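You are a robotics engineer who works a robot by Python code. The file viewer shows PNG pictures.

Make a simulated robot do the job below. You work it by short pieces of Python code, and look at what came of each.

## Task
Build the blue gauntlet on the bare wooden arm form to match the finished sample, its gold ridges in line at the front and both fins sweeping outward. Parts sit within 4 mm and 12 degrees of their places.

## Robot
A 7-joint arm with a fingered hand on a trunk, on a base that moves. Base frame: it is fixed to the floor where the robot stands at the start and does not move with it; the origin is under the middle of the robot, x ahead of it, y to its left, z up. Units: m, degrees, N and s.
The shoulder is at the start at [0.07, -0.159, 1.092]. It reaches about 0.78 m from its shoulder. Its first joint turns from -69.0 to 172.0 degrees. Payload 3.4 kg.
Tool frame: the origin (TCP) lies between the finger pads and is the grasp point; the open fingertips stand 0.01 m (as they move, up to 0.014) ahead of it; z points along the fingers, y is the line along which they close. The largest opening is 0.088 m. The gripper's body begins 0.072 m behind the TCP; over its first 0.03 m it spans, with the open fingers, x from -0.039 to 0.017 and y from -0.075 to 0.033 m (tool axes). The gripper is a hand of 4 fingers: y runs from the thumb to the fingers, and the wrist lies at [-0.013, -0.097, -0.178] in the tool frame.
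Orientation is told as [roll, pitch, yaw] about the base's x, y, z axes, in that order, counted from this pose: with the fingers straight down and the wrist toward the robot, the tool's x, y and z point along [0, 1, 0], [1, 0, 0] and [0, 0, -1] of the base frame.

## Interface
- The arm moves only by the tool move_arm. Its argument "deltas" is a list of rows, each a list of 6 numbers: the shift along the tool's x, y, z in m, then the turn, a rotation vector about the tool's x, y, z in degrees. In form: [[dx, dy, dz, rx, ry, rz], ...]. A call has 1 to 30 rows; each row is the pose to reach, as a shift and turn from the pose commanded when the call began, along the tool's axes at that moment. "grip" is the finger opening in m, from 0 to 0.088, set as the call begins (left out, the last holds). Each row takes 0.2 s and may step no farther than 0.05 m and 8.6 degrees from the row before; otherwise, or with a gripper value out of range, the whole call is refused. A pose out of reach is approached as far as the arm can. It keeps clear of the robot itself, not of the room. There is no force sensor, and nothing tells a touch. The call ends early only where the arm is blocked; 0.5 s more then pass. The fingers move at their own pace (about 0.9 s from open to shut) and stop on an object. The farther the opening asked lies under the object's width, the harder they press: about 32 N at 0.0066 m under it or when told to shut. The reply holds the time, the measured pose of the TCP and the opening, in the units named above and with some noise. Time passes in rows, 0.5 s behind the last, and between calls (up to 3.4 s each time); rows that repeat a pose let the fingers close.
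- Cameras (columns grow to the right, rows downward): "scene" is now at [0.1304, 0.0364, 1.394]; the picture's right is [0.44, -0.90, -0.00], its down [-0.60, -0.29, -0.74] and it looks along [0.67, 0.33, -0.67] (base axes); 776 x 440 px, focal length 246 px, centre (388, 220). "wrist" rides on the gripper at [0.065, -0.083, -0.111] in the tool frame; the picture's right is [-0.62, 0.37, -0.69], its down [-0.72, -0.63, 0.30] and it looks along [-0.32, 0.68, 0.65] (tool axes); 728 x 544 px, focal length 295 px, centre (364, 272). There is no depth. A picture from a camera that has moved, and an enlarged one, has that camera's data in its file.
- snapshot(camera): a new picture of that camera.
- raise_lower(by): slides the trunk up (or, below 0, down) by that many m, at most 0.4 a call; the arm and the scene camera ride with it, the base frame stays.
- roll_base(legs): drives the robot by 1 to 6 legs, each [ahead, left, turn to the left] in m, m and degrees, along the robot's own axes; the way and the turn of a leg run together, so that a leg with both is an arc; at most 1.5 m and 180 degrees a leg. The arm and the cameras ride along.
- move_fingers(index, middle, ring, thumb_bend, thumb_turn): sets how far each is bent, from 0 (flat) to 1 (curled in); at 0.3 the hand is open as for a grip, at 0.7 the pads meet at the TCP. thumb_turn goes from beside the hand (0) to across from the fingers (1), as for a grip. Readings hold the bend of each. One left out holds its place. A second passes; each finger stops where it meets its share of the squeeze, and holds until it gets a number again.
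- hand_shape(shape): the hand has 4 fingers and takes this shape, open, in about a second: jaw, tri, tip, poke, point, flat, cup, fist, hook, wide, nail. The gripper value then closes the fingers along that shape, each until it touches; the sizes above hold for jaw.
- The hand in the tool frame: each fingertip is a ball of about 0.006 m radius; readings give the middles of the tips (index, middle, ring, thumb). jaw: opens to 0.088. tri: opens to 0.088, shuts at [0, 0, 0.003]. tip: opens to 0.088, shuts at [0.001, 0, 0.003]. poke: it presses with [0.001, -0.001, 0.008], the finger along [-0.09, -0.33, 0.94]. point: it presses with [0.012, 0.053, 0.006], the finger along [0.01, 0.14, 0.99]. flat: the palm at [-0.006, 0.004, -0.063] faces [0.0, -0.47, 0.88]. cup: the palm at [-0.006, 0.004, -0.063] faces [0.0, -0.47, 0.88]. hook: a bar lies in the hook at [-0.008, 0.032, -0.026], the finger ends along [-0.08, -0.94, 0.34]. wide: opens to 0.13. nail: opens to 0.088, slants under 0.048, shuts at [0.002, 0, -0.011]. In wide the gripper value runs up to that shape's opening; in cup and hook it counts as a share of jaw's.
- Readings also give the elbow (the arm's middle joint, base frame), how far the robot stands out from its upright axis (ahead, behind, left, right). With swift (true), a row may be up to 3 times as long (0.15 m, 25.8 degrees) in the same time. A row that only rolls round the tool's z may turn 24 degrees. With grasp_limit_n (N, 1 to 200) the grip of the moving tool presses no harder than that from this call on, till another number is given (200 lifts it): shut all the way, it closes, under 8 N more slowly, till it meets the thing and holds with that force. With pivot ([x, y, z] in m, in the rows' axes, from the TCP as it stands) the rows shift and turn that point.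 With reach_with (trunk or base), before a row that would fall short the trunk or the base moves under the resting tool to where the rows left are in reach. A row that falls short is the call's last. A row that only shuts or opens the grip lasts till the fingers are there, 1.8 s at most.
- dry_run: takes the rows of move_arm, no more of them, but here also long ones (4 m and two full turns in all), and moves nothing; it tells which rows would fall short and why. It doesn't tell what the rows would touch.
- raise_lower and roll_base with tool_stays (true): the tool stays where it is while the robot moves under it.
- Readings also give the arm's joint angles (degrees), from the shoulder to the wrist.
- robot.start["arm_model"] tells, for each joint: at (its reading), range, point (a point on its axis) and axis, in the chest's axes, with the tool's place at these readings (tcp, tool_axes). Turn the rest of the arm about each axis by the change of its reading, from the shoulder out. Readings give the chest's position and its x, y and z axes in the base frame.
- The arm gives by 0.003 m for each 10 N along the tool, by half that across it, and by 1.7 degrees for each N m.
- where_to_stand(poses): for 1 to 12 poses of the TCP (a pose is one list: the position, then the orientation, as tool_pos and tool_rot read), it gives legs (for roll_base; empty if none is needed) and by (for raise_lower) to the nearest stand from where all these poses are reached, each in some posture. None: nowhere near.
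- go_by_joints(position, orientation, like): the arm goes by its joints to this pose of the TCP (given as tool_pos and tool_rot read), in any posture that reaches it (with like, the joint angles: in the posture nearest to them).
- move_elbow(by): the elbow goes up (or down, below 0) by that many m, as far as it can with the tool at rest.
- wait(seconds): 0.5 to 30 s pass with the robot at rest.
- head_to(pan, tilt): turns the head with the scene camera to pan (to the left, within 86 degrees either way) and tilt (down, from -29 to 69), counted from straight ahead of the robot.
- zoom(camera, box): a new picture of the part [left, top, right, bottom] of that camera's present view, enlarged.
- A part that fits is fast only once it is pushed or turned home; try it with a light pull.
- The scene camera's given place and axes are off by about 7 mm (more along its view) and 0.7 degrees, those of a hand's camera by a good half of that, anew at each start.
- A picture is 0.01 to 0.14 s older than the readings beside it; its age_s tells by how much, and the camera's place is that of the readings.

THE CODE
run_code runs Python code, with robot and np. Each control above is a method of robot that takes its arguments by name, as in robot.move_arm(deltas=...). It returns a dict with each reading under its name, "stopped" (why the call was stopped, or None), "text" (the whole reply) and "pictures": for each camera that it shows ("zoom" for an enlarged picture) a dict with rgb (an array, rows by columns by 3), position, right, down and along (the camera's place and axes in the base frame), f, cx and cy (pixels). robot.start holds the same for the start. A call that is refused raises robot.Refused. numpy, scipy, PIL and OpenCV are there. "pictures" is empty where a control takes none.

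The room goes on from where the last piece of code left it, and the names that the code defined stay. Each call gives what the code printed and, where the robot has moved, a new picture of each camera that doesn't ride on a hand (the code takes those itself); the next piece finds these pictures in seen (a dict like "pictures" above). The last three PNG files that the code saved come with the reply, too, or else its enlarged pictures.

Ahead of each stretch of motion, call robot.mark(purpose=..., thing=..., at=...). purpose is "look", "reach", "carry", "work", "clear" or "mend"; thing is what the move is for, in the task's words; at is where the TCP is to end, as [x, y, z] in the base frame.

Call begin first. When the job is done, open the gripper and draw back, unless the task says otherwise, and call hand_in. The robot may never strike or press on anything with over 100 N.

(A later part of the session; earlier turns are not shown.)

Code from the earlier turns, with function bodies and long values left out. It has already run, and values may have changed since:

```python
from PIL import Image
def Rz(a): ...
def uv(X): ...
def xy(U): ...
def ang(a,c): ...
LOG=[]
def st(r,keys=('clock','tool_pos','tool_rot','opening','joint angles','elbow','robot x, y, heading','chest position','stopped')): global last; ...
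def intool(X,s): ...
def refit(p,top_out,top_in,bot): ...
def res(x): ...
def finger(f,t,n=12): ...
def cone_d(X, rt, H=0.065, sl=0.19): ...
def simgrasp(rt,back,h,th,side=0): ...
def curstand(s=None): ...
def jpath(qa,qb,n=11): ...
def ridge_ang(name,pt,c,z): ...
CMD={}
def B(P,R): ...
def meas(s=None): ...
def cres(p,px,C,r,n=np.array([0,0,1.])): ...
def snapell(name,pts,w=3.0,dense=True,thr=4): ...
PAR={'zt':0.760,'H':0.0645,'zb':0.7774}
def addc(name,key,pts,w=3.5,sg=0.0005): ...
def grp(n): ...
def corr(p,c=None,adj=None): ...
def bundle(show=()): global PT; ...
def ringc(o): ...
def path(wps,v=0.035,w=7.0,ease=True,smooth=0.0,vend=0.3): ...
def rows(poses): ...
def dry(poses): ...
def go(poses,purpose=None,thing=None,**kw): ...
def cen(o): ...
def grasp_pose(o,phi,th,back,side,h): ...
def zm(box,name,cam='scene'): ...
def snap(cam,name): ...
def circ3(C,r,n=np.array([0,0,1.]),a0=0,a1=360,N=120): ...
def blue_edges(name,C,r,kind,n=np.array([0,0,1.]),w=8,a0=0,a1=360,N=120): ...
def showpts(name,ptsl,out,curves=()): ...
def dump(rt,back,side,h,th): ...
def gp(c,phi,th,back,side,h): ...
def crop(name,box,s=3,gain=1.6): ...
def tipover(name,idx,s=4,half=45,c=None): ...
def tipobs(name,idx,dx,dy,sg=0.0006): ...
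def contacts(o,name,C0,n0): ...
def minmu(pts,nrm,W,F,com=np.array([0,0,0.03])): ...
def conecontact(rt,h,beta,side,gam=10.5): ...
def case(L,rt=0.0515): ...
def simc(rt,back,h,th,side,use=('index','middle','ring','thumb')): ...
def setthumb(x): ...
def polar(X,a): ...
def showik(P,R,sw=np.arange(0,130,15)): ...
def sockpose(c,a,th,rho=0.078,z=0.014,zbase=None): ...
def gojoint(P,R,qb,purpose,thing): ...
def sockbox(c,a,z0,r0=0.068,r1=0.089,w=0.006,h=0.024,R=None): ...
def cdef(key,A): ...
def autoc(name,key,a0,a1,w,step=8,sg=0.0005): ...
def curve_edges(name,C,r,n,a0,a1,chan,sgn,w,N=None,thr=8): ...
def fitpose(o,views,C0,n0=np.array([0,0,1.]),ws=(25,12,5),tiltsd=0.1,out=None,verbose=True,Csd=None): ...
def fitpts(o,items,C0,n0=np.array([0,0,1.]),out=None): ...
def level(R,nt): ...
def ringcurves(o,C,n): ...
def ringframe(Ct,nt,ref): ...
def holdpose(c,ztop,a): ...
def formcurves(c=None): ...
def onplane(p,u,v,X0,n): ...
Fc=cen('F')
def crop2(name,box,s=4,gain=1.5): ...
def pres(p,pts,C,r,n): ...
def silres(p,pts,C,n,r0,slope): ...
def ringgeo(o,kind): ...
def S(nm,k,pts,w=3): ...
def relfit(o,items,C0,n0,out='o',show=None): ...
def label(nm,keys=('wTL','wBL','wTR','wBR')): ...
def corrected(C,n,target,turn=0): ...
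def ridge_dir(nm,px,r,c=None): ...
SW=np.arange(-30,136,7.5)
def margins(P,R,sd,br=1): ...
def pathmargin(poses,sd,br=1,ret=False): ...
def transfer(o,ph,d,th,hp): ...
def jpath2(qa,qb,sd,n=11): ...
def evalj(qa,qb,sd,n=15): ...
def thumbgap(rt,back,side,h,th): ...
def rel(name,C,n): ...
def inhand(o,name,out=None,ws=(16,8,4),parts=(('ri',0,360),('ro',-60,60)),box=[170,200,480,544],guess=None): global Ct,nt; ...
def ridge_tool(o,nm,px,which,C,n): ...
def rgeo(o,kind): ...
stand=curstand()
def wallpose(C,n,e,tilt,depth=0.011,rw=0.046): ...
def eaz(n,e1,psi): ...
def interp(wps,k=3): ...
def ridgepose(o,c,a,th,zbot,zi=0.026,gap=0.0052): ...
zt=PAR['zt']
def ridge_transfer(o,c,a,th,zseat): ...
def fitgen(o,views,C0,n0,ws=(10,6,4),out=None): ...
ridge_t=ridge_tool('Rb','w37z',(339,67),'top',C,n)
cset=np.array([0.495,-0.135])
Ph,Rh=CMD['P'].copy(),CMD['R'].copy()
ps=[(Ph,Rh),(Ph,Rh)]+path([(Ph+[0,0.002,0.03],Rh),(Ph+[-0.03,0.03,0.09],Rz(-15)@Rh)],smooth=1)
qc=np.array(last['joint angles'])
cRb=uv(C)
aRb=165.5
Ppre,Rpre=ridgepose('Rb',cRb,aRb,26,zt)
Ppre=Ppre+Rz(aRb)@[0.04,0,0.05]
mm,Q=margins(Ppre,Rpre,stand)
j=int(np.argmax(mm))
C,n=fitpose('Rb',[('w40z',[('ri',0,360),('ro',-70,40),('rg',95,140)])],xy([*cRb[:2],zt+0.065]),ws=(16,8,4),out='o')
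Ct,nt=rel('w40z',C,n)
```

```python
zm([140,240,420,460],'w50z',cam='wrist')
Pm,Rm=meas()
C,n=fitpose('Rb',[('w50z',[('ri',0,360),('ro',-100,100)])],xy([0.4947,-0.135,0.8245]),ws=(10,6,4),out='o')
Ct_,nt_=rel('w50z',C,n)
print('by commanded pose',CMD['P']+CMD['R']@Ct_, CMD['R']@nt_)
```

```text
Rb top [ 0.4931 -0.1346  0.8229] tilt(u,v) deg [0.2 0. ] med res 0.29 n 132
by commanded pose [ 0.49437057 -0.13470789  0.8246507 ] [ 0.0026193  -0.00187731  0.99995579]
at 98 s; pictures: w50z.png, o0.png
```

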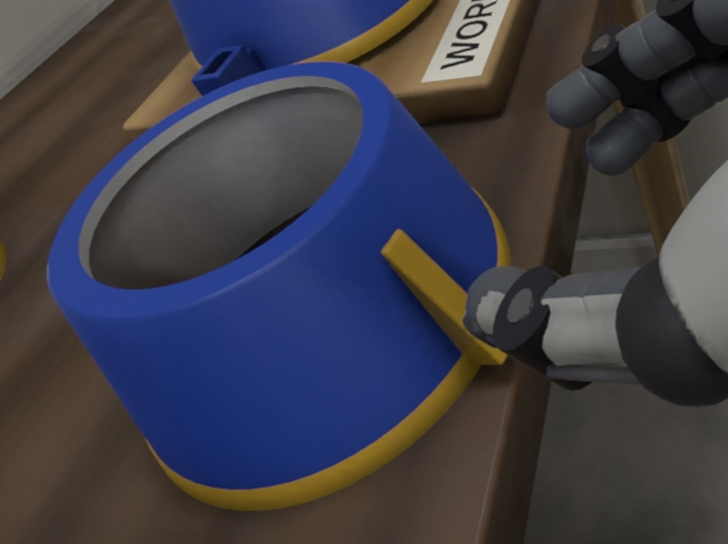

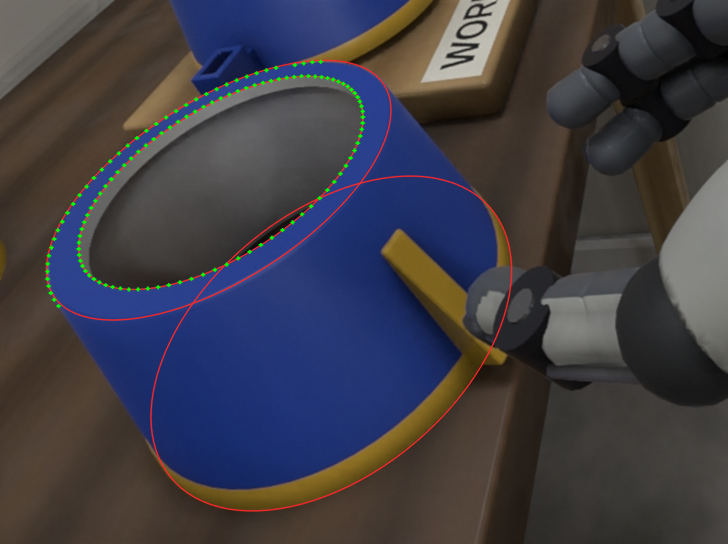

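```python
c=CMD['P']+CMD['R']@Ct_
for px,w in (((390.5,240),'top'),((399,229),'top'),((382,253),'top'),((503,360),'bot')):
    X=CMD['P']+CMD['R']@ridge_tool('Rb','w50z',px,w,C,n); print(px,w,X.round(4),np.degrees(np.arctan2(*(X-c)[1::-1])).round(1))
im=crop2('w50z',[360,210,540,390],4); Image.fromarray(im).save('c.png')
```

```text
ridge point depth below top 0.0157
(390.5, 240) top [ 0.446  -0.119   0.8091] 162.0
ridge point depth below top 0.0159
(399, 229) top [ 0.445  -0.1226  0.8089] 166.2
ridge point depth below top 0.0162
(382, 253) top [ 0.4472 -0.1155  0.8086] 157.9
ridge point depth below top 0.055
(503, 360) bot [ 0.4273 -0.11    0.7699] 159.8
at 98 s; pictures: c.png
```

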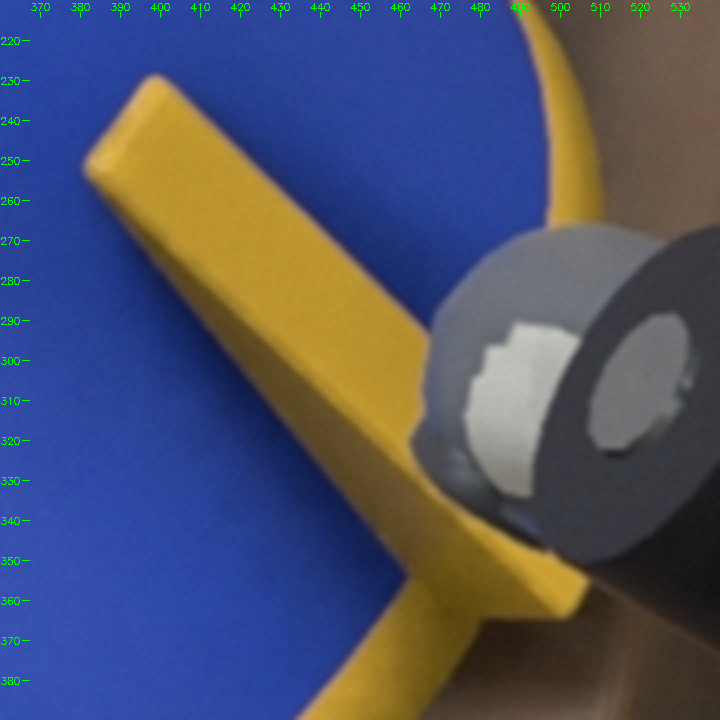

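```python
cRb=np.array([0.4944,-0.1347]); aRb=162.3; zt=PAR['zt']
Pg,Rg=ridgepose('Rb',cRb,aRb,26,zt)
print(Pg.round(4))
ps=path([(Pg+Rz(aRb)@[0.018,0,0.008],Rg),(Pg+Rz(aRb)@[0.001,0,0.0],Rg)],v=0.022,smooth=1)
dry(ps)
print(pathmargin(ps,curstand()))
```

```text
[ 0.4327 -0.115   0.7807]
6 rows: every row is in reach
fingertips at the last pose, as now bent (base frame): [[0.394, 0.222, 0.786], [0.389, 0.219, 0.773], [0.33, 0.219, 0.782], [0.368, 0.261, 0.779]]
9.731036087034994
at 98 s; pictures: scene
```

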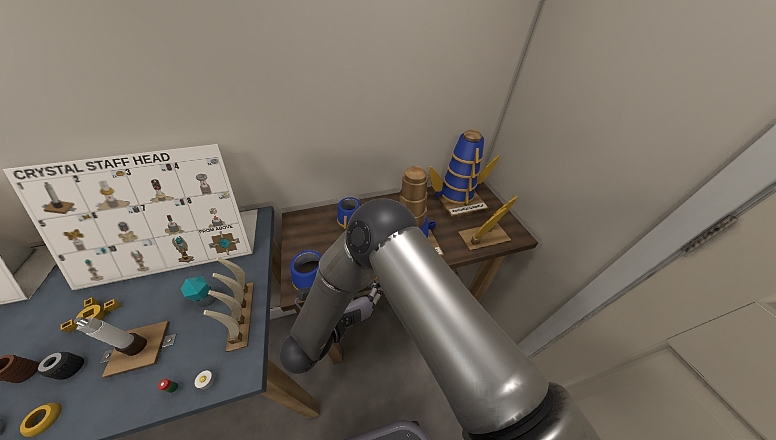

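```python
ps=path([(Pg+Rz(aRb)@[0.018,0,0.008],Rg),(Pg,Rg)],v=0.022,smooth=1)
go(ps,'reach','second blue ring')
zm([170,150,480,400],'w51z',cam='wrist')
C,n=fitpose('Rb',[('w51z',[('ri',0,360),('ro',-100,100)])],xy([0.4944,-0.1347,0.8245]),ws=(10,6,4),out='o')
Ct,nt=rel('w51z',C,n); print(Ct,nt,'by commanded pose',CMD['P']+CMD['R']@Ct, CMD['R']@nt)
print(last['fingertips'])
```

```text
clock: 99.5; opening: 0.0338; joint angles: [97.5, -14.8, 31.4, 90.5, 75.1, 96.1, 58.6]; stopped: None
at [ 0.4328 -0.1148  0.7815] err mm [0.1 0.2 0.8] deg [-0.32 -0.    0.  ] elbow [ 0.28 -0.12  1.1 ]
Rb top [ 0.4941 -0.1334  0.8239] tilt(u,v) deg [0.1 0.2] med res 0.07 n 81
[ 0.0676239  -0.00050999  0.03923744] [ 8.98516165e-01  8.58254452e-04 -4.38990303e-01] by commanded pose [ 0.49472112 -0.13426716  0.82429505] [-9.07137074e-04 -6.11397440e-04  1.00002166e+00]
[[0.0069, 0.0231, 0.0026], [-0.0069, 0.0229, 0.0033], [-0.021, -0.0066, -0.0475], [0.0002, -0.0243, 0.0028]]
at 100 s; pictures: scene, w51z.png, o0.png
```

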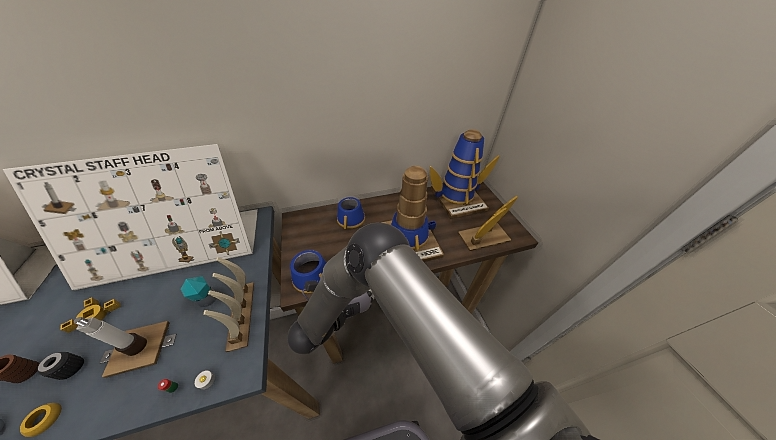

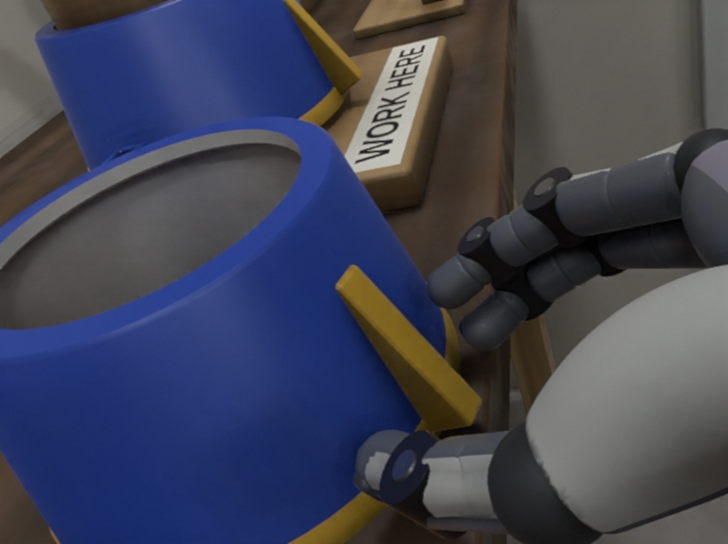

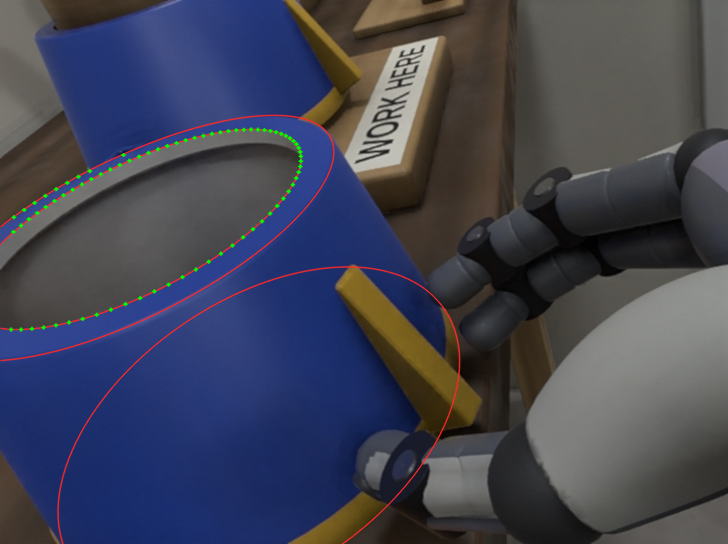

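```python
go([(Pg,Rg)],'reach','second blue ring',grip=0.0)
print(last['fingertips'],last['bend'])
BOX=[130,150,480,412]
C,n=inhand('Rb','w52z',out='o',ws=(10,6,4),parts=(('ri',0,360),('ro',-90,90)),box=BOX)
```

```text
clock: 101.3; opening: 0.0015; joint angles: [97.5, -14.8, 31.5, 90.4, 75.1, 96.1, 58.5]; stopped: None
at [ 0.4327 -0.1136  0.7816] err mm [0.  1.4 0.9] deg [-0.22 -0.03  0.  ] elbow [ 0.28 -0.12  1.1 ]
[[0.008, 0.0063, 0.002], [-0.0073, 0.007, 0.0039], [-0.0214, -0.0062, -0.0483], [-0.0006, -0.0075, 0.0029]] [0.68, 0.69, 0.96, 0.7, 1.0]
Rb top [ 0.496  -0.133   0.8239] tilt(u,v) deg [0.1 0.1] med res 0.14 n 108
in tool [ 0.0681 -0.0017  0.0406] [ 0.899  0.001 -0.438] | i: h=-37.0 b=82 gap=2.0 | m: h=-51.6 b=82 gap=4.3 | r: h=-41.4 b=88 gap=57.8 | t: h=-45.2 b=85 gap=3.1
at 101 s; pictures: scene, w52z.png, o0.png
```

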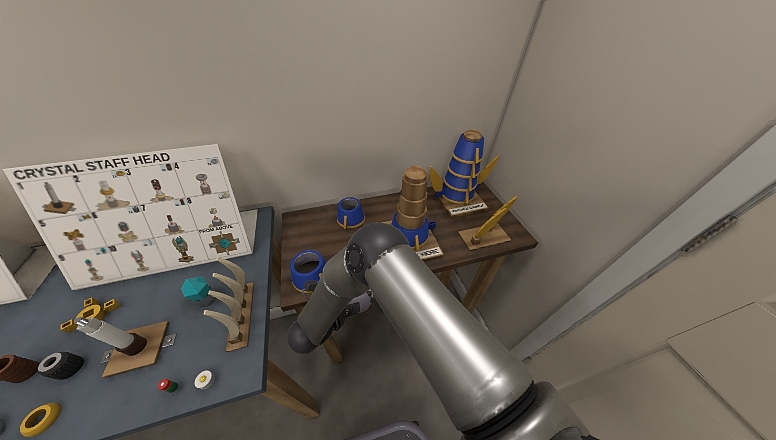

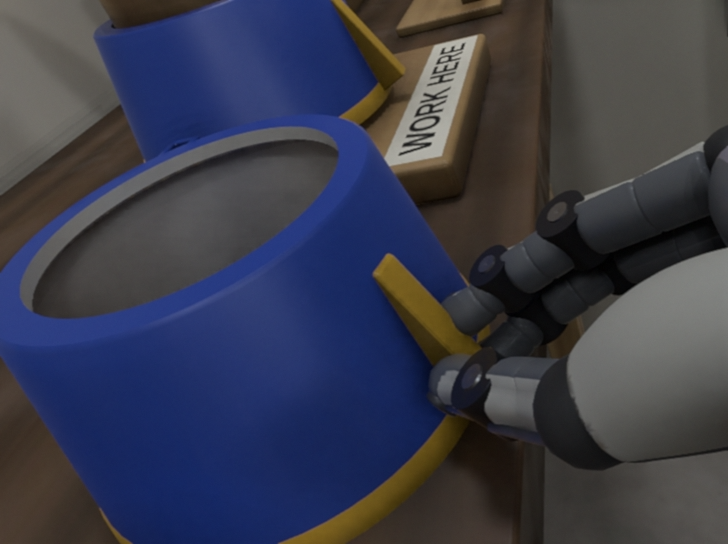

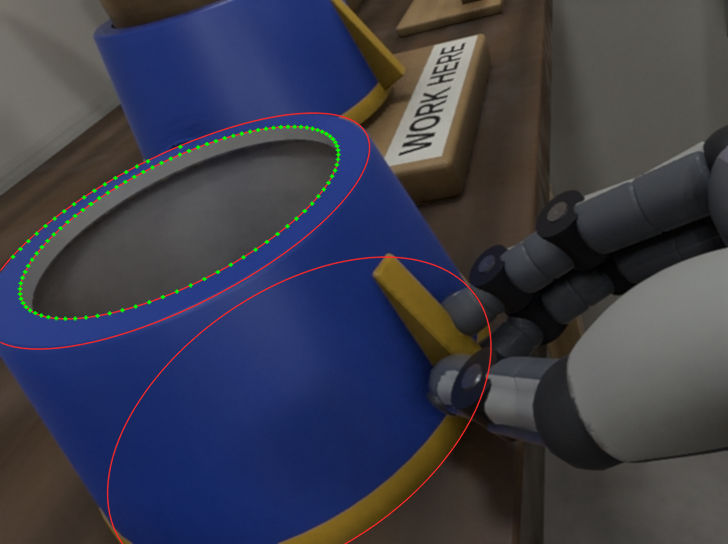

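```python
seen_=set()
for L in LOG:
    if 'opening' in L and L.get('shape')=='tri':
        k=(round(L['opening'],3))
        print(L.get('clock'),L['opening'],L.get('bend'),L.get('fingertips')) if k not in seen_ else None
        seen_.add(k)
zm([310,265,410,345],'w53z',cam='wrist')
zm([335,275,395,325],'s53z')
```

```text
31.1 0.088 [0.3, 0.3, 0.92, 0.3, 0.98] [[0.0059, 0.0507, 0.0027], [-0.0067, 0.0496, 0.0034], [-0.0201, -0.0059, -0.0413], [-0.0002, -0.0503, 0.0014]]
33.9 0.0826 [0.3, 0.3, 0.95, 0.34, 0.97] [[0.0059, 0.0507, 0.0027], [-0.0067, 0.0496, 0.0034], [-0.0206, -0.0056, -0.0456], [-0.0002, -0.0503, 0.0014]]
35.8 0.0358 [0.54, 0.54, 0.95, 0.54, 1.0] [[0.0067, 0.0244, 0.0036], [-0.0072, 0.0239, 0.0028], [-0.0206, -0.0056, -0.0456], [-0.0013, -0.0253, 0.0017]]
38.0 0.0054 [0.69, 0.7, 0.99, 0.63, 1.0] [[0.0072, 0.0073, 0.0025], [-0.007, 0.0078, 0.0027], [-0.021, -0.0059, -0.0509], [0.0004, -0.012, 0.0026]]
51.8 0.0395 [0.51, 0.52, 0.96, 0.52, 1.0] [[0.0085, 0.0262, 0.0025], [-0.007, 0.026, 0.003], [-0.021, -0.0055, -0.0476], [-0.0004, -0.0266, 0.0031]]
77.0 0.0812 [0.31, 0.3, 0.92, 0.34, 0.97] [[0.0073, 0.0491, 0.0016], [-0.0078, 0.0505, 0.0026], [-0.0214, -0.0047, -0.0418], [0.0003, -0.0506, 0.0006]]
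79.2 0.0319 [0.54, 0.54, 0.95, 0.56, 1.0] [[0.0065, 0.0232, 0.0043], [-0.007, 0.0233, 0.0044], [-0.0212, -0.0054, -0.0468], [-0.0003, -0.023, 0.0031]]
80.8 0.0326 [0.54, 0.54, 0.95, 0.55, 1.0] [[0.0065, 0.0232, 0.0043], [-0.007, 0.0233, 0.0044], [-0.0212, -0.0054, -0.0468], [0.0002, -0.0235, 0.0037]]
82.8 0.0 [0.71, 0.72, 0.98, 0.68, 1.0] [[0.0064, 0.0008, 0.0029], [-0.008, 0.0022, 0.0026], [-0.0216, -0.0059, -0.0514], [0.0001, -0.0084, 0.0022]]
93.2 0.0338 [0.54, 0.55, 0.95, 0.55, 1.0] [[0.0069, 0.0231, 0.0026], [-0.0072, 0.0223, 0.0028], [-0.021, -0.0066, -0.0475], [0.0002, -0.0243, 0.0028]]
101.3 0.0015 [0.68, 0.69, 0.96, 0.7, 1.0] [[0.008, 0.0063, 0.002], [-0.0073, 0.007, 0.0039], [-0.0214, -0.0062, -0.0483], [-0.0006, -0.0075, 0.0029]]
at 101 s; pictures: w53z.png, s53z.png
```

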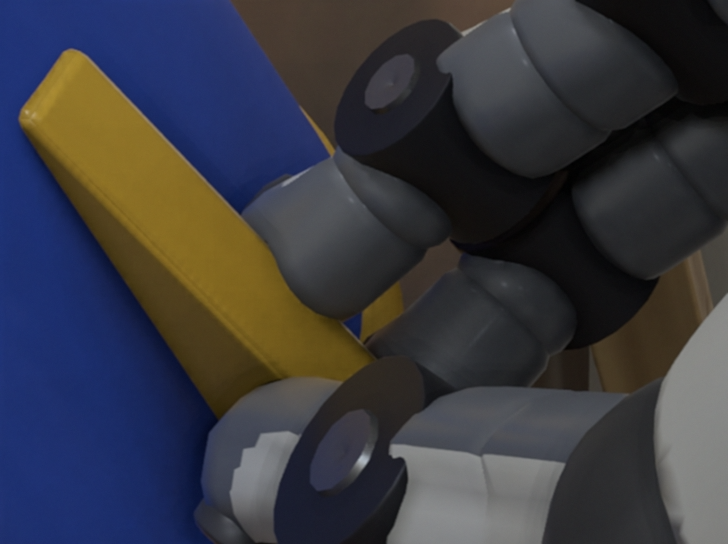

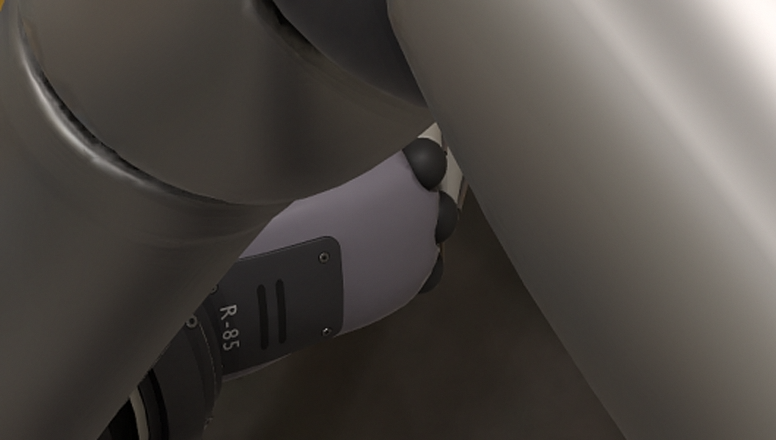

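```python
ps=path([(Pg+[0,0,0.02],Rg)],v=0.008)
go(ps,'carry','second blue ring')
print(last['fingertips'],last['bend'])
C,n=inhand('Rb','w54z',out='o',ws=(20,10,6,4),parts=(('ri',0,360),('ro',-90,90)),box=[120,160,490,437])
```

```text
clock: 102.9; opening: 0.0001; joint angles: [101.1, -13.7, 33.2, 93.6, 76.0, 96.7, 58.0]; stopped: None
at [ 0.4322 -0.1152  0.8004] err mm [-0.5 -0.2 -0.3] deg [-0.1   0.03  0.2 ] elbow [ 0.28 -0.13  1.11]
[[0.0075, 0.0076, 0.0034], [-0.0085, 0.007, 0.0044], [-0.0211, -0.0038, -0.0551], [0.0, -0.0075, 0.0031]] [0.69, 0.69, 1.0, 0.7, 1.0]
Rb top [ 0.4979 -0.1353  0.8409] tilt(u,v) deg [ 1.1 -2.5] med res 0.19 n 118
in tool [ 0.0669 -0.0007  0.0427] [ 0.911  0.039 -0.411] | i: h=-37.6 b=80 gap=1.3 | m: h=-52.6 b=81 gap=4.1 | r: h=-40.1 b=90 gap=64.1 | t: h=-44.9 b=86 gap=2.7
at 103 s; pictures: scene, w54z.png, o0.png
```

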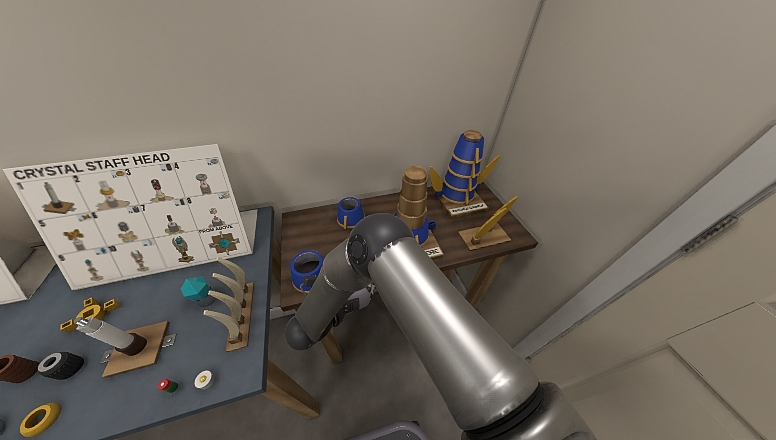

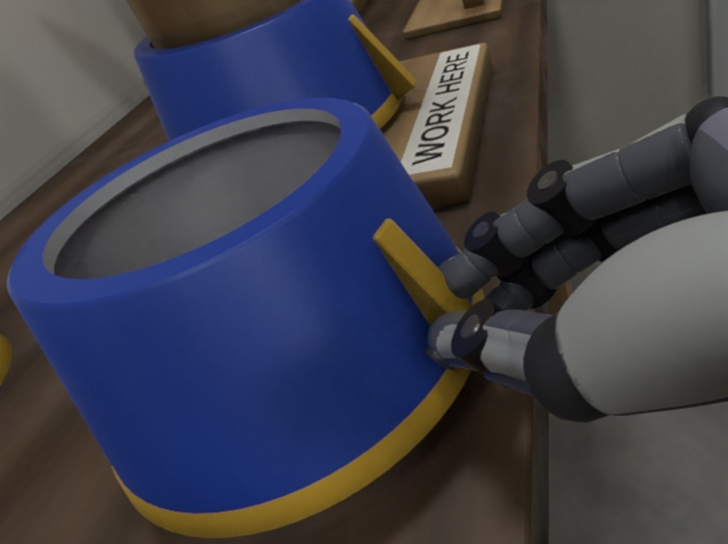

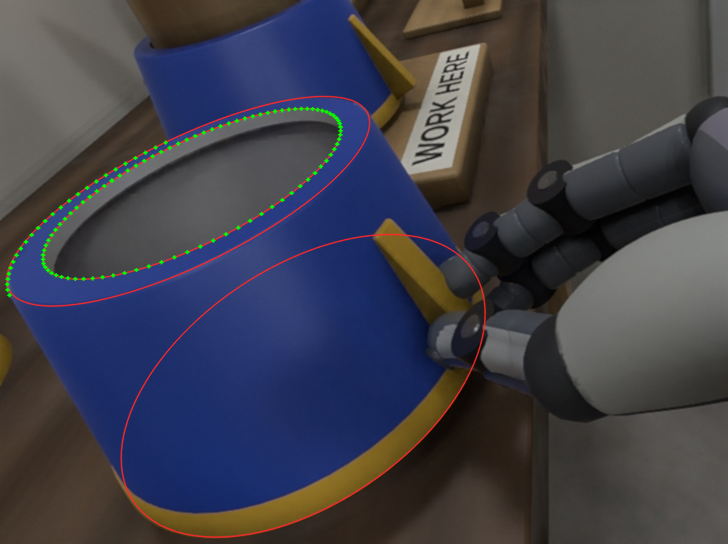

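```python
ref=ridge_tool('Rb','w54z',(381,229),'top',C,n); RF=ringframe(Ct,nt,ref); print(RF.round(3))
zb=PAR['zb']; H=PAR['H']
Cn=CMD['P']+CMD['R']@Ct; print(Cn, ang(CMD['P']+CMD['R']@ref,Cn), Fc)
def carry_wps(c0,a0,ztops=None):
    c0=np.array(c0[:2]); L=[]
    for f,g,h in ((0.0,0.05,0.88),(0.05,0.2,0.95),(0.16,0.45,1.03),(0.42,0.75,1.098),(1,1,1.106)):
        L.append(holdpose(c0+(Fc[:2]-c0)*f,h,a0+(180-a0)*g))
    return L
wps=carry_wps(Cn,162.3)
for P,R in wps: print(P.round(3), np.linalg.norm((P+R@Ct)[:2]-Fc[:2]).round(3))
ps=path(wps,v=0.016,w=3,smooth=1); print(len(ps))
down=[holdpose(Fc,z,180) for z in (1.07,1.03,0.99,0.95,0.92,0.898)]
m,seq=pathmargin(ps[::3]+down,curstand(),ret=True); print(m)
for s,q in seq: print(s,np.round(q))
dry(ps)
```

```text
ridge point depth below top 0.016
[[-0.412 -0.026  0.911]
 [ 0.024  0.999  0.039]
 [-0.911  0.038 -0.411]]
[ 0.49743054 -0.13492514  0.84209623] 162.9622903030723 [ 0.55990311 -0.2968647   0.        ]
[ 0.434 -0.116  0.837] 0.174
[ 0.436 -0.128  0.907] 0.165
[ 0.442 -0.15   0.987] 0.146
[ 0.457 -0.199  1.055] 0.101
[ 0.493 -0.298  1.063] 0.0
26
10.971718929070667
37.5 [101. -12.  35.  95.  75.  99.  58.]
37.5 [107. -10.  38. 100.  76. 103.  56.]
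30.0 [119.  -9.  38. 108.  80.  98.  54.]
22.5 [131.  -9.  37. 114.  83.  92.  50.]
15.0 [143.  -7.  35. 119.  84.  84.  45.]
7.5 [154.  -6.  30. 123.  84.  75.  39.]
15.0 [156.   5.  27. 126.  74.  75.  34.]
15.0 [158.   9.  18. 126.  65.  67.  33.]
22.5 [158.  19.  14. 125.  56.  67.  28.]
7.5 [154.   5.   6. 125.  54.  58.  43.]
-7.5 [147.  -9.  -1. 124.  52.  52.  60.]
-7.5 [139.  -9.  -1. 122.  50.  56.  65.]
-7.5 [131.  -9.  -2. 119.  48.  60.  69.]
-7.5 [124.  -9.  -2. 116.  47.  62.  72.]
-7.5 [120.  -9.  -2. 114.  47.  64.  73.]
26 rows: every row is in reach
fingertips at the last pose, as now bent (base frame): [[0.562, 0.159, 1.068], [0.559, 0.155, 1.054], [0.51, 0.121, 1.066], [0.551, 0.167, 1.061]]
at 103 s; pictures: scene
```

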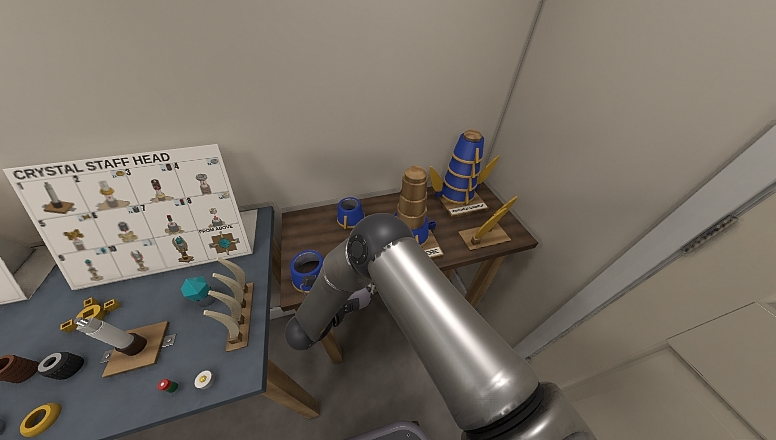

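```python
ps=path(wps[:1],v=0.016,w=3)
go(ps,'carry','second blue ring')
print(last['fingertips'],last['bend'])
C,n=inhand('Rb','w55z',out='o',ws=(20,10,6,4),parts=(('ri',0,360),('ro',-90,90)),box=[120,160,490,437])
```

```text
clock: 104.4; opening: 0.0001; joint angles: [106.1, -13.2, 35.3, 96.5, 78.5, 99.8, 56.2]; stopped: None
at [ 0.434  -0.1153  0.837 ] err mm [0.4 1.2 0.3] deg [ 0.13  0.19 -0.31] elbow [ 0.28 -0.13  1.14]
[[0.0075, 0.0076, 0.0034], [-0.0067, 0.0068, 0.0029], [-0.0211, -0.0038, -0.0551], [0.0, -0.0075, 0.0031]] [0.69, 0.69, 1.0, 0.7, 1.0]
Rb top [ 0.4972 -0.1355  0.8787] tilt(u,v) deg [ 0.7 -0.5] med res 0.22 n 133
in tool [ 0.0666 -0.0003  0.0434] [ 0.915  0.043 -0.401] | i: h=-37.7 b=80 gap=1.3 | m: h=-50.6 b=81 gap=5.0 | r: h=-40.9 b=90 gap=64.0 | t: h=-45.1 b=86 gap=2.7
at 104 s; pictures: scene, w55z.png, o0.png
```

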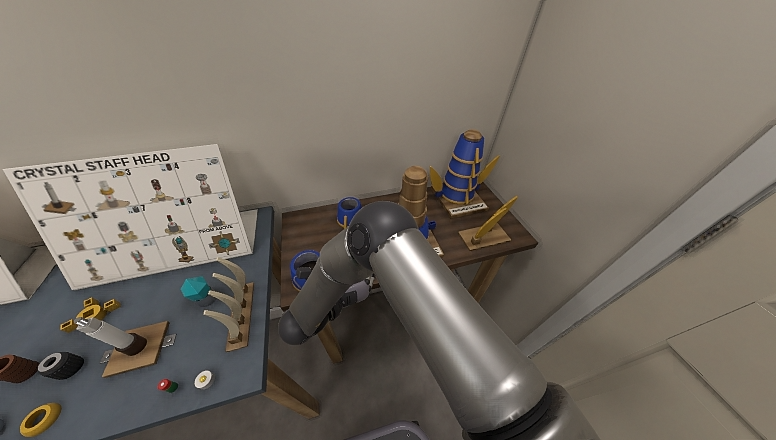

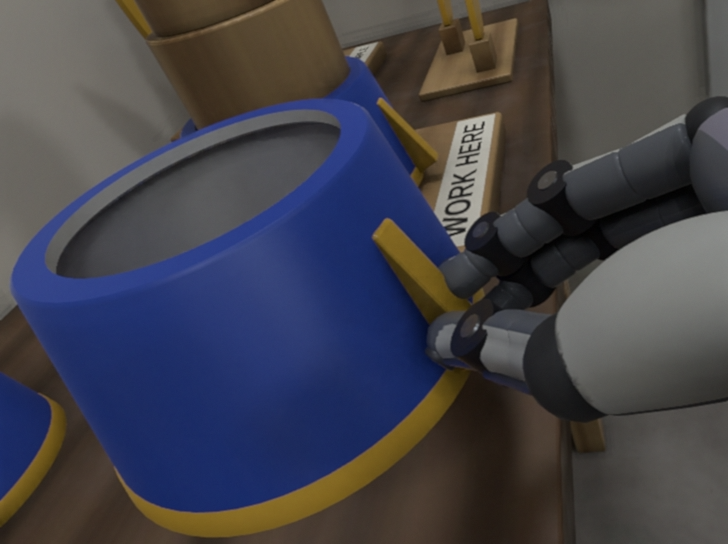

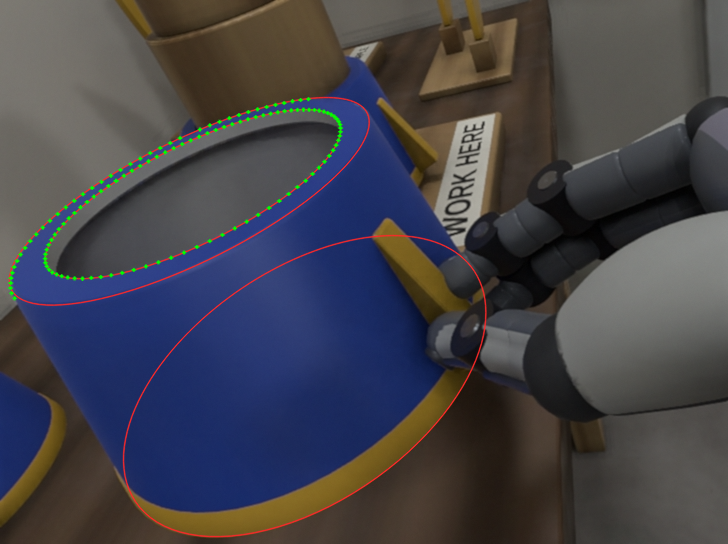

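```python
ref=ridge_tool('Rb','w55z',(381,229),'top',C,n); RF=ringframe(Ct,nt,ref)
wps=carry_wps(Cn,162.3)
ps=path(wps[1:],v=0.017,w=3,smooth=1); print(len(ps))
go(ps,'carry','second blue ring')
print(last['fingertips'],last['bend'])
C,n=inhand('Rb','w56z',out='o',ws=(30,15,8,4),parts=(('ri',0,360),('ro',-90,90)),box=[120,160,490,437])
snap('wrist','w56')
```

```text
ridge point depth below top 0.0164
23
clock: 110.2; opening: 0.0001; joint angles: [153.2, 29.9, 21.1, 124.3, 50.8, 75.3, 21.8]; stopped: None
at [ 0.4936 -0.2973  1.0619] err mm [ 0.2  0.2 -0.5] deg [0.17 0.12 0.04] elbow [ 0.14 -0.34  1.29]
[[0.0075, 0.0076, 0.0034], [-0.0076, 0.006, 0.0028], [-0.0211, -0.0038, -0.0551], [0.0, -0.0075, 0.0031]] [0.69, 0.7, 1.0, 0.7, 1.0]
Rb top [ 0.5619 -0.2993  1.1029] tilt(u,v) deg [ 2.6 -1.1] med res 0.29 n 134
in tool [0.0645 0.0015 0.0465] [ 0.931  0.058 -0.36 ] | i: h=-37.3 b=81 gap=1.6 | m: h=-51.2 b=82 gap=4.8 | r: h=-43.5 b=90 gap=63.7 | t: h=-45.0 b=86 gap=2.9
at 110 s; pictures: scene, w56z.png, o0.png, w56.png
```

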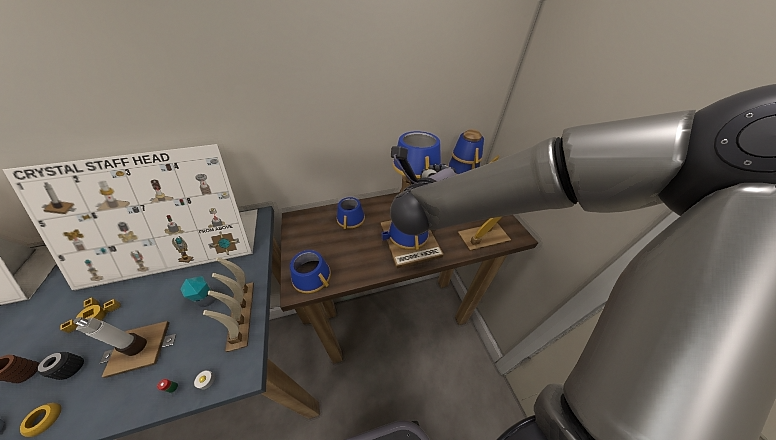

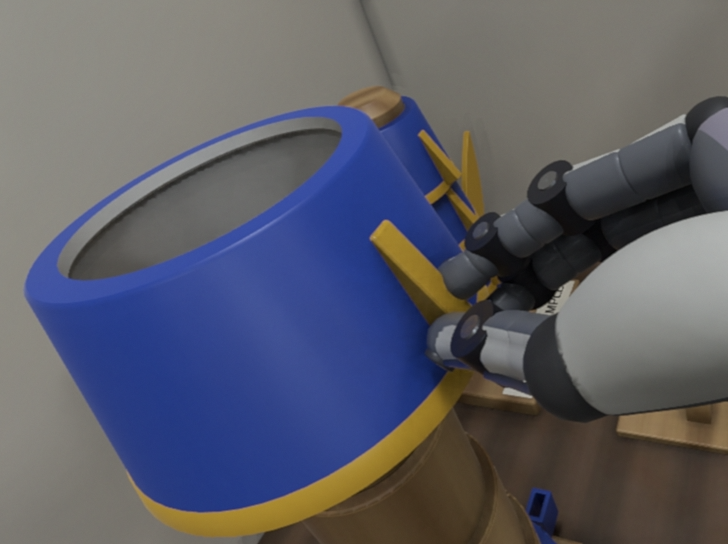

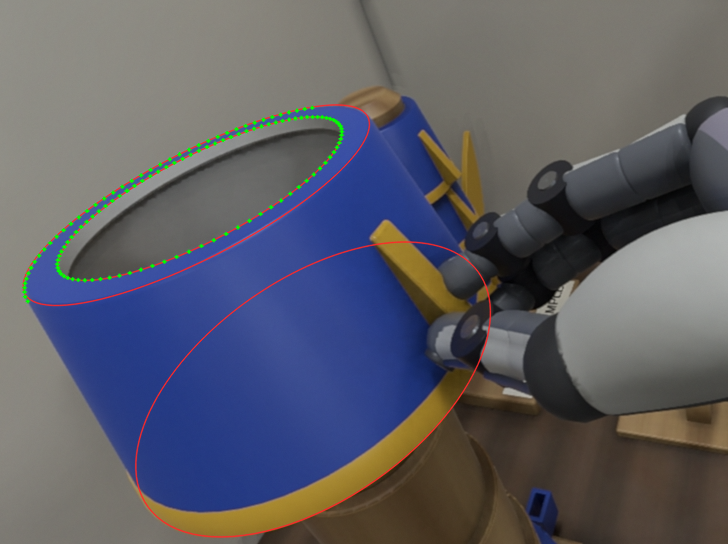

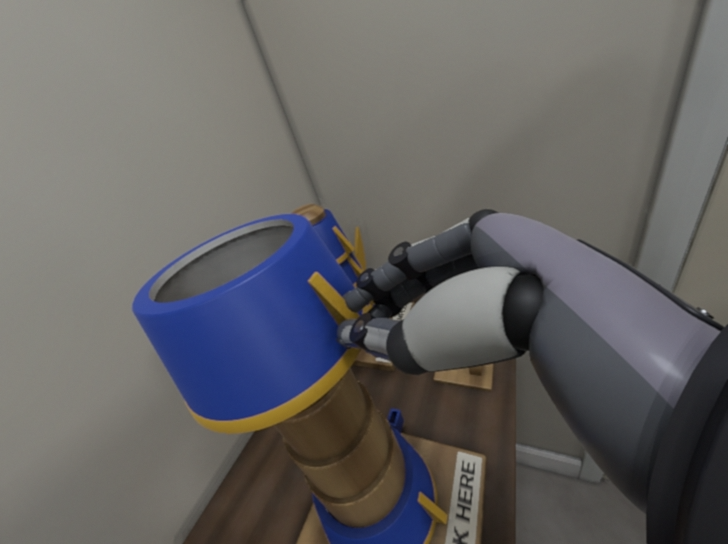

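```python
ref=ridge_tool('Rb','w56z',(378,230),'top',C,n)
C_prev=np.array([0.0666,-0.0003,0.0434]); n_prev=np.array([0.915,0.043,-0.401])
dC=(Ct-C_prev)/5.8; dn=(nt-n_prev)/5.8
Cm,nm_=Ct.copy(),nt.copy()
def predicted(t):
    global Ct,nt,RF
    Ct=Cm+dC*t; nt=nm_+dn*t; nt/=np.linalg.norm(nt); RF=ringframe(Ct,nt,ref)
predicted(1.0); w1=holdpose(Fc,1.06,180)
predicted(2.0); w2=holdpose(Fc,1.0,180)
predicted(3.2); w3=holdpose(Fc,0.963,180)
ps=path([w1,w2,w3],v=0.017,w=2,smooth=1); dry(ps)
go(ps,'carry','second blue ring')
print(last['fingertips'],last['bend'])
C,n=inhand('Rb','w57z',out='o',ws=(15,8,4),parts=(('ri',0,360),('ro',-90,90)),box=[110,150,490,437])
snap('wrist','w57')
```

```text
ridge point depth below top 0.0161
11 rows: every row is in reach
fingertips at the last pose, as now bent (base frame): [[0.563, 0.159, 0.926], [0.559, 0.155, 0.911], [0.512, 0.118, 0.918], [0.551, 0.166, 0.918]]
clock: 112.8; opening: 0.0001; joint angles: [125.5, 25.4, 17.4, 120.7, 29.6, 85.4, 46.2]; stopped: None
at [ 0.4935 -0.2992  0.9185] err mm [ 0.2 -0.6 -1. ] deg [-0.09 -0.01 -0.12] elbow [ 0.24 -0.32  1.21]
[[0.0074, 0.0056, 0.0032], [-0.0072, 0.0056, 0.0021], [-0.0211, -0.0038, -0.0551], [-0.0011, -0.008, 0.0027]] [0.7, 0.7, 1.0, 0.7, 1.0]
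Rb top [ 0.5591 -0.2933  0.9617] tilt(u,v) deg [-1.7  5.2] med res 0.19 n 73
in tool [ 0.0643 -0.0021  0.0462] [ 0.931 -0.022 -0.364] | i: h=-37.6 b=84 gap=1.5 | m: h=-50.8 b=85 gap=5.2 | r: h=-42.7 b=88 gap=63.7 | t: h=-45.0 b=83 gap=3.6
at 113 s; pictures: scene, w57z.png, o0.png, w57.png
```

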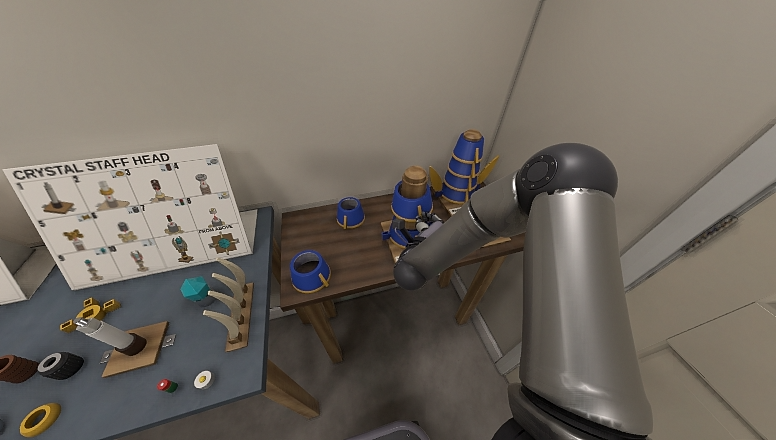

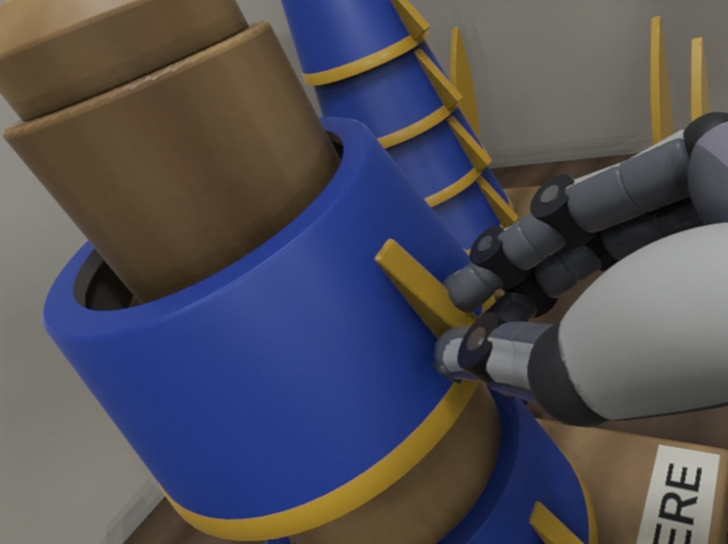

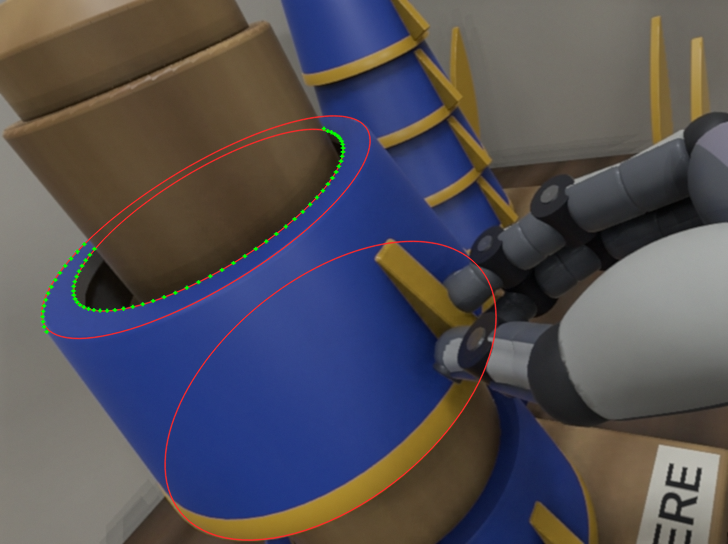

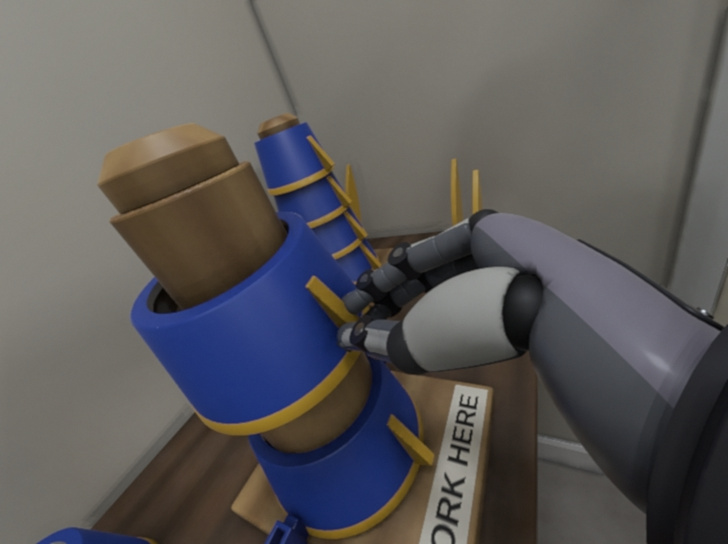

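```python
zm([370,160,460,220],'s57z')
zm([90,110,400,345],'w57y',cam='wrist')
zm([170,330,460,544],'w57x',cam='wrist')
```

```text
at 113 s; pictures: s57z.png, w57y.png, w57x.png
```

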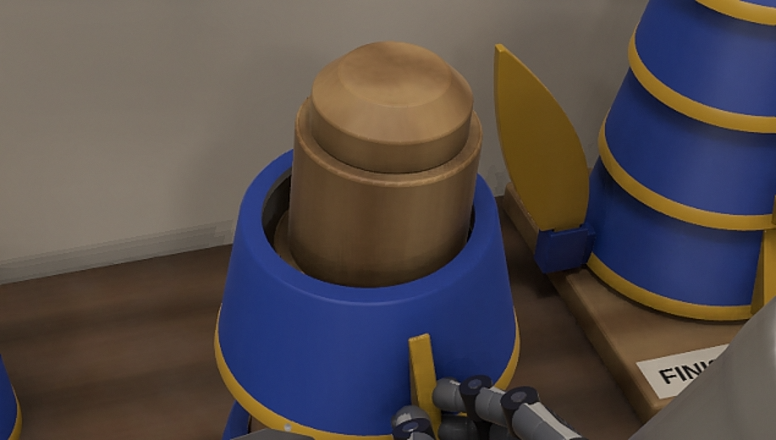

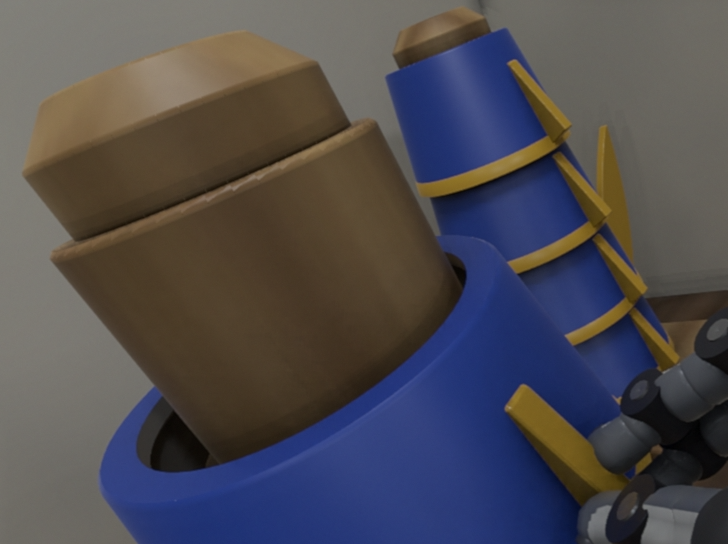

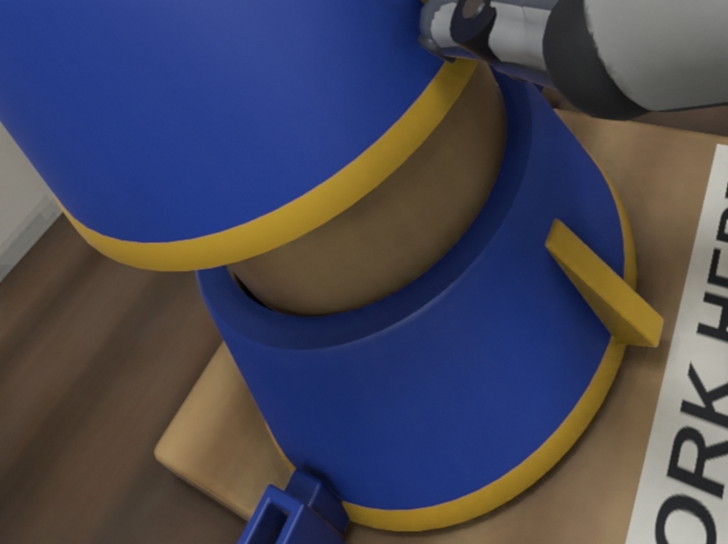

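```python
items=[S('s57z','ri',[(290,177),(272,192),(263,215),(268,240),(290,263),(330,281),(380,288),(430,277),(462,252),(473,222)]),
S('s57z','ro',[(290,151),(262,170),(245,197)]),S('s57z','sil',[(236,230),(230,260),(222,298)]),S('s57z','sil',[(500,235),(506,265),(512,295)]),
S('s57z','rb',[(215,340),(220,375),(243,410)]),S('s57z','rb',[(519,325),(517,360),(507,385)]),
S('s57z',('Fs',3),[(293,150),(291,200),(289,240)]),S('s57z',('Fs',3),[(481,145),(478,175),(475,200)]),
S('s57z',('F',4,4),[(313,105),(330,128),(385,145),(450,128),(471,103)]),
S('s57z',('F',3,3),[(297,140),(320,168),(385,187),(455,172),(480,140)]),
S('w57y','ri',[(161,400),(143,425),(138,452),(160,472),(215,466),(300,436),(380,385),(440,328),(466,280),(460,258),(447,251)]),
S('w57y','ro',[(151,390),(120,425),(102,468)]),S('w57y','ro',[(442,236),(470,236),(490,244)]),
S('w57y',('Fs',3),[(70,283),(130,360),(200,445)]),S('w57y',('Fs',3),[(385,145),(420,215),(452,270)]),
S('w57y',('Fs',4),[(35,190),(50,210),(65,230)]),S('w57y',('Fs',4),[(325,78),(335,95),(345,112)]),
S('w57y',('F',4,4),[(30,175),(110,145),(210,106),(310,63)]),
S('w57z','rb',[(170,505),(205,532),(260,541),(330,525),(400,480),(450,428)]),
S('w57z','sil',[(62,362),(110,425),(155,482)]),S('w57z','sil',[(385,152),(415,190),(450,235)])]
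C,n=relfit('Rb',items,C,n,show=['s57z','w57y','w57z'])
```

```text
Rb top [ 0.5596 -0.2923  0.963 ] off form mm [ -0.3   4.6 185.1] sd [0.4 0.2 0.3] tilt [-1.6  4.9] rms 0.72 max 4.8
at 113 s; pictures: o0.png, o1.png, o2.png
```

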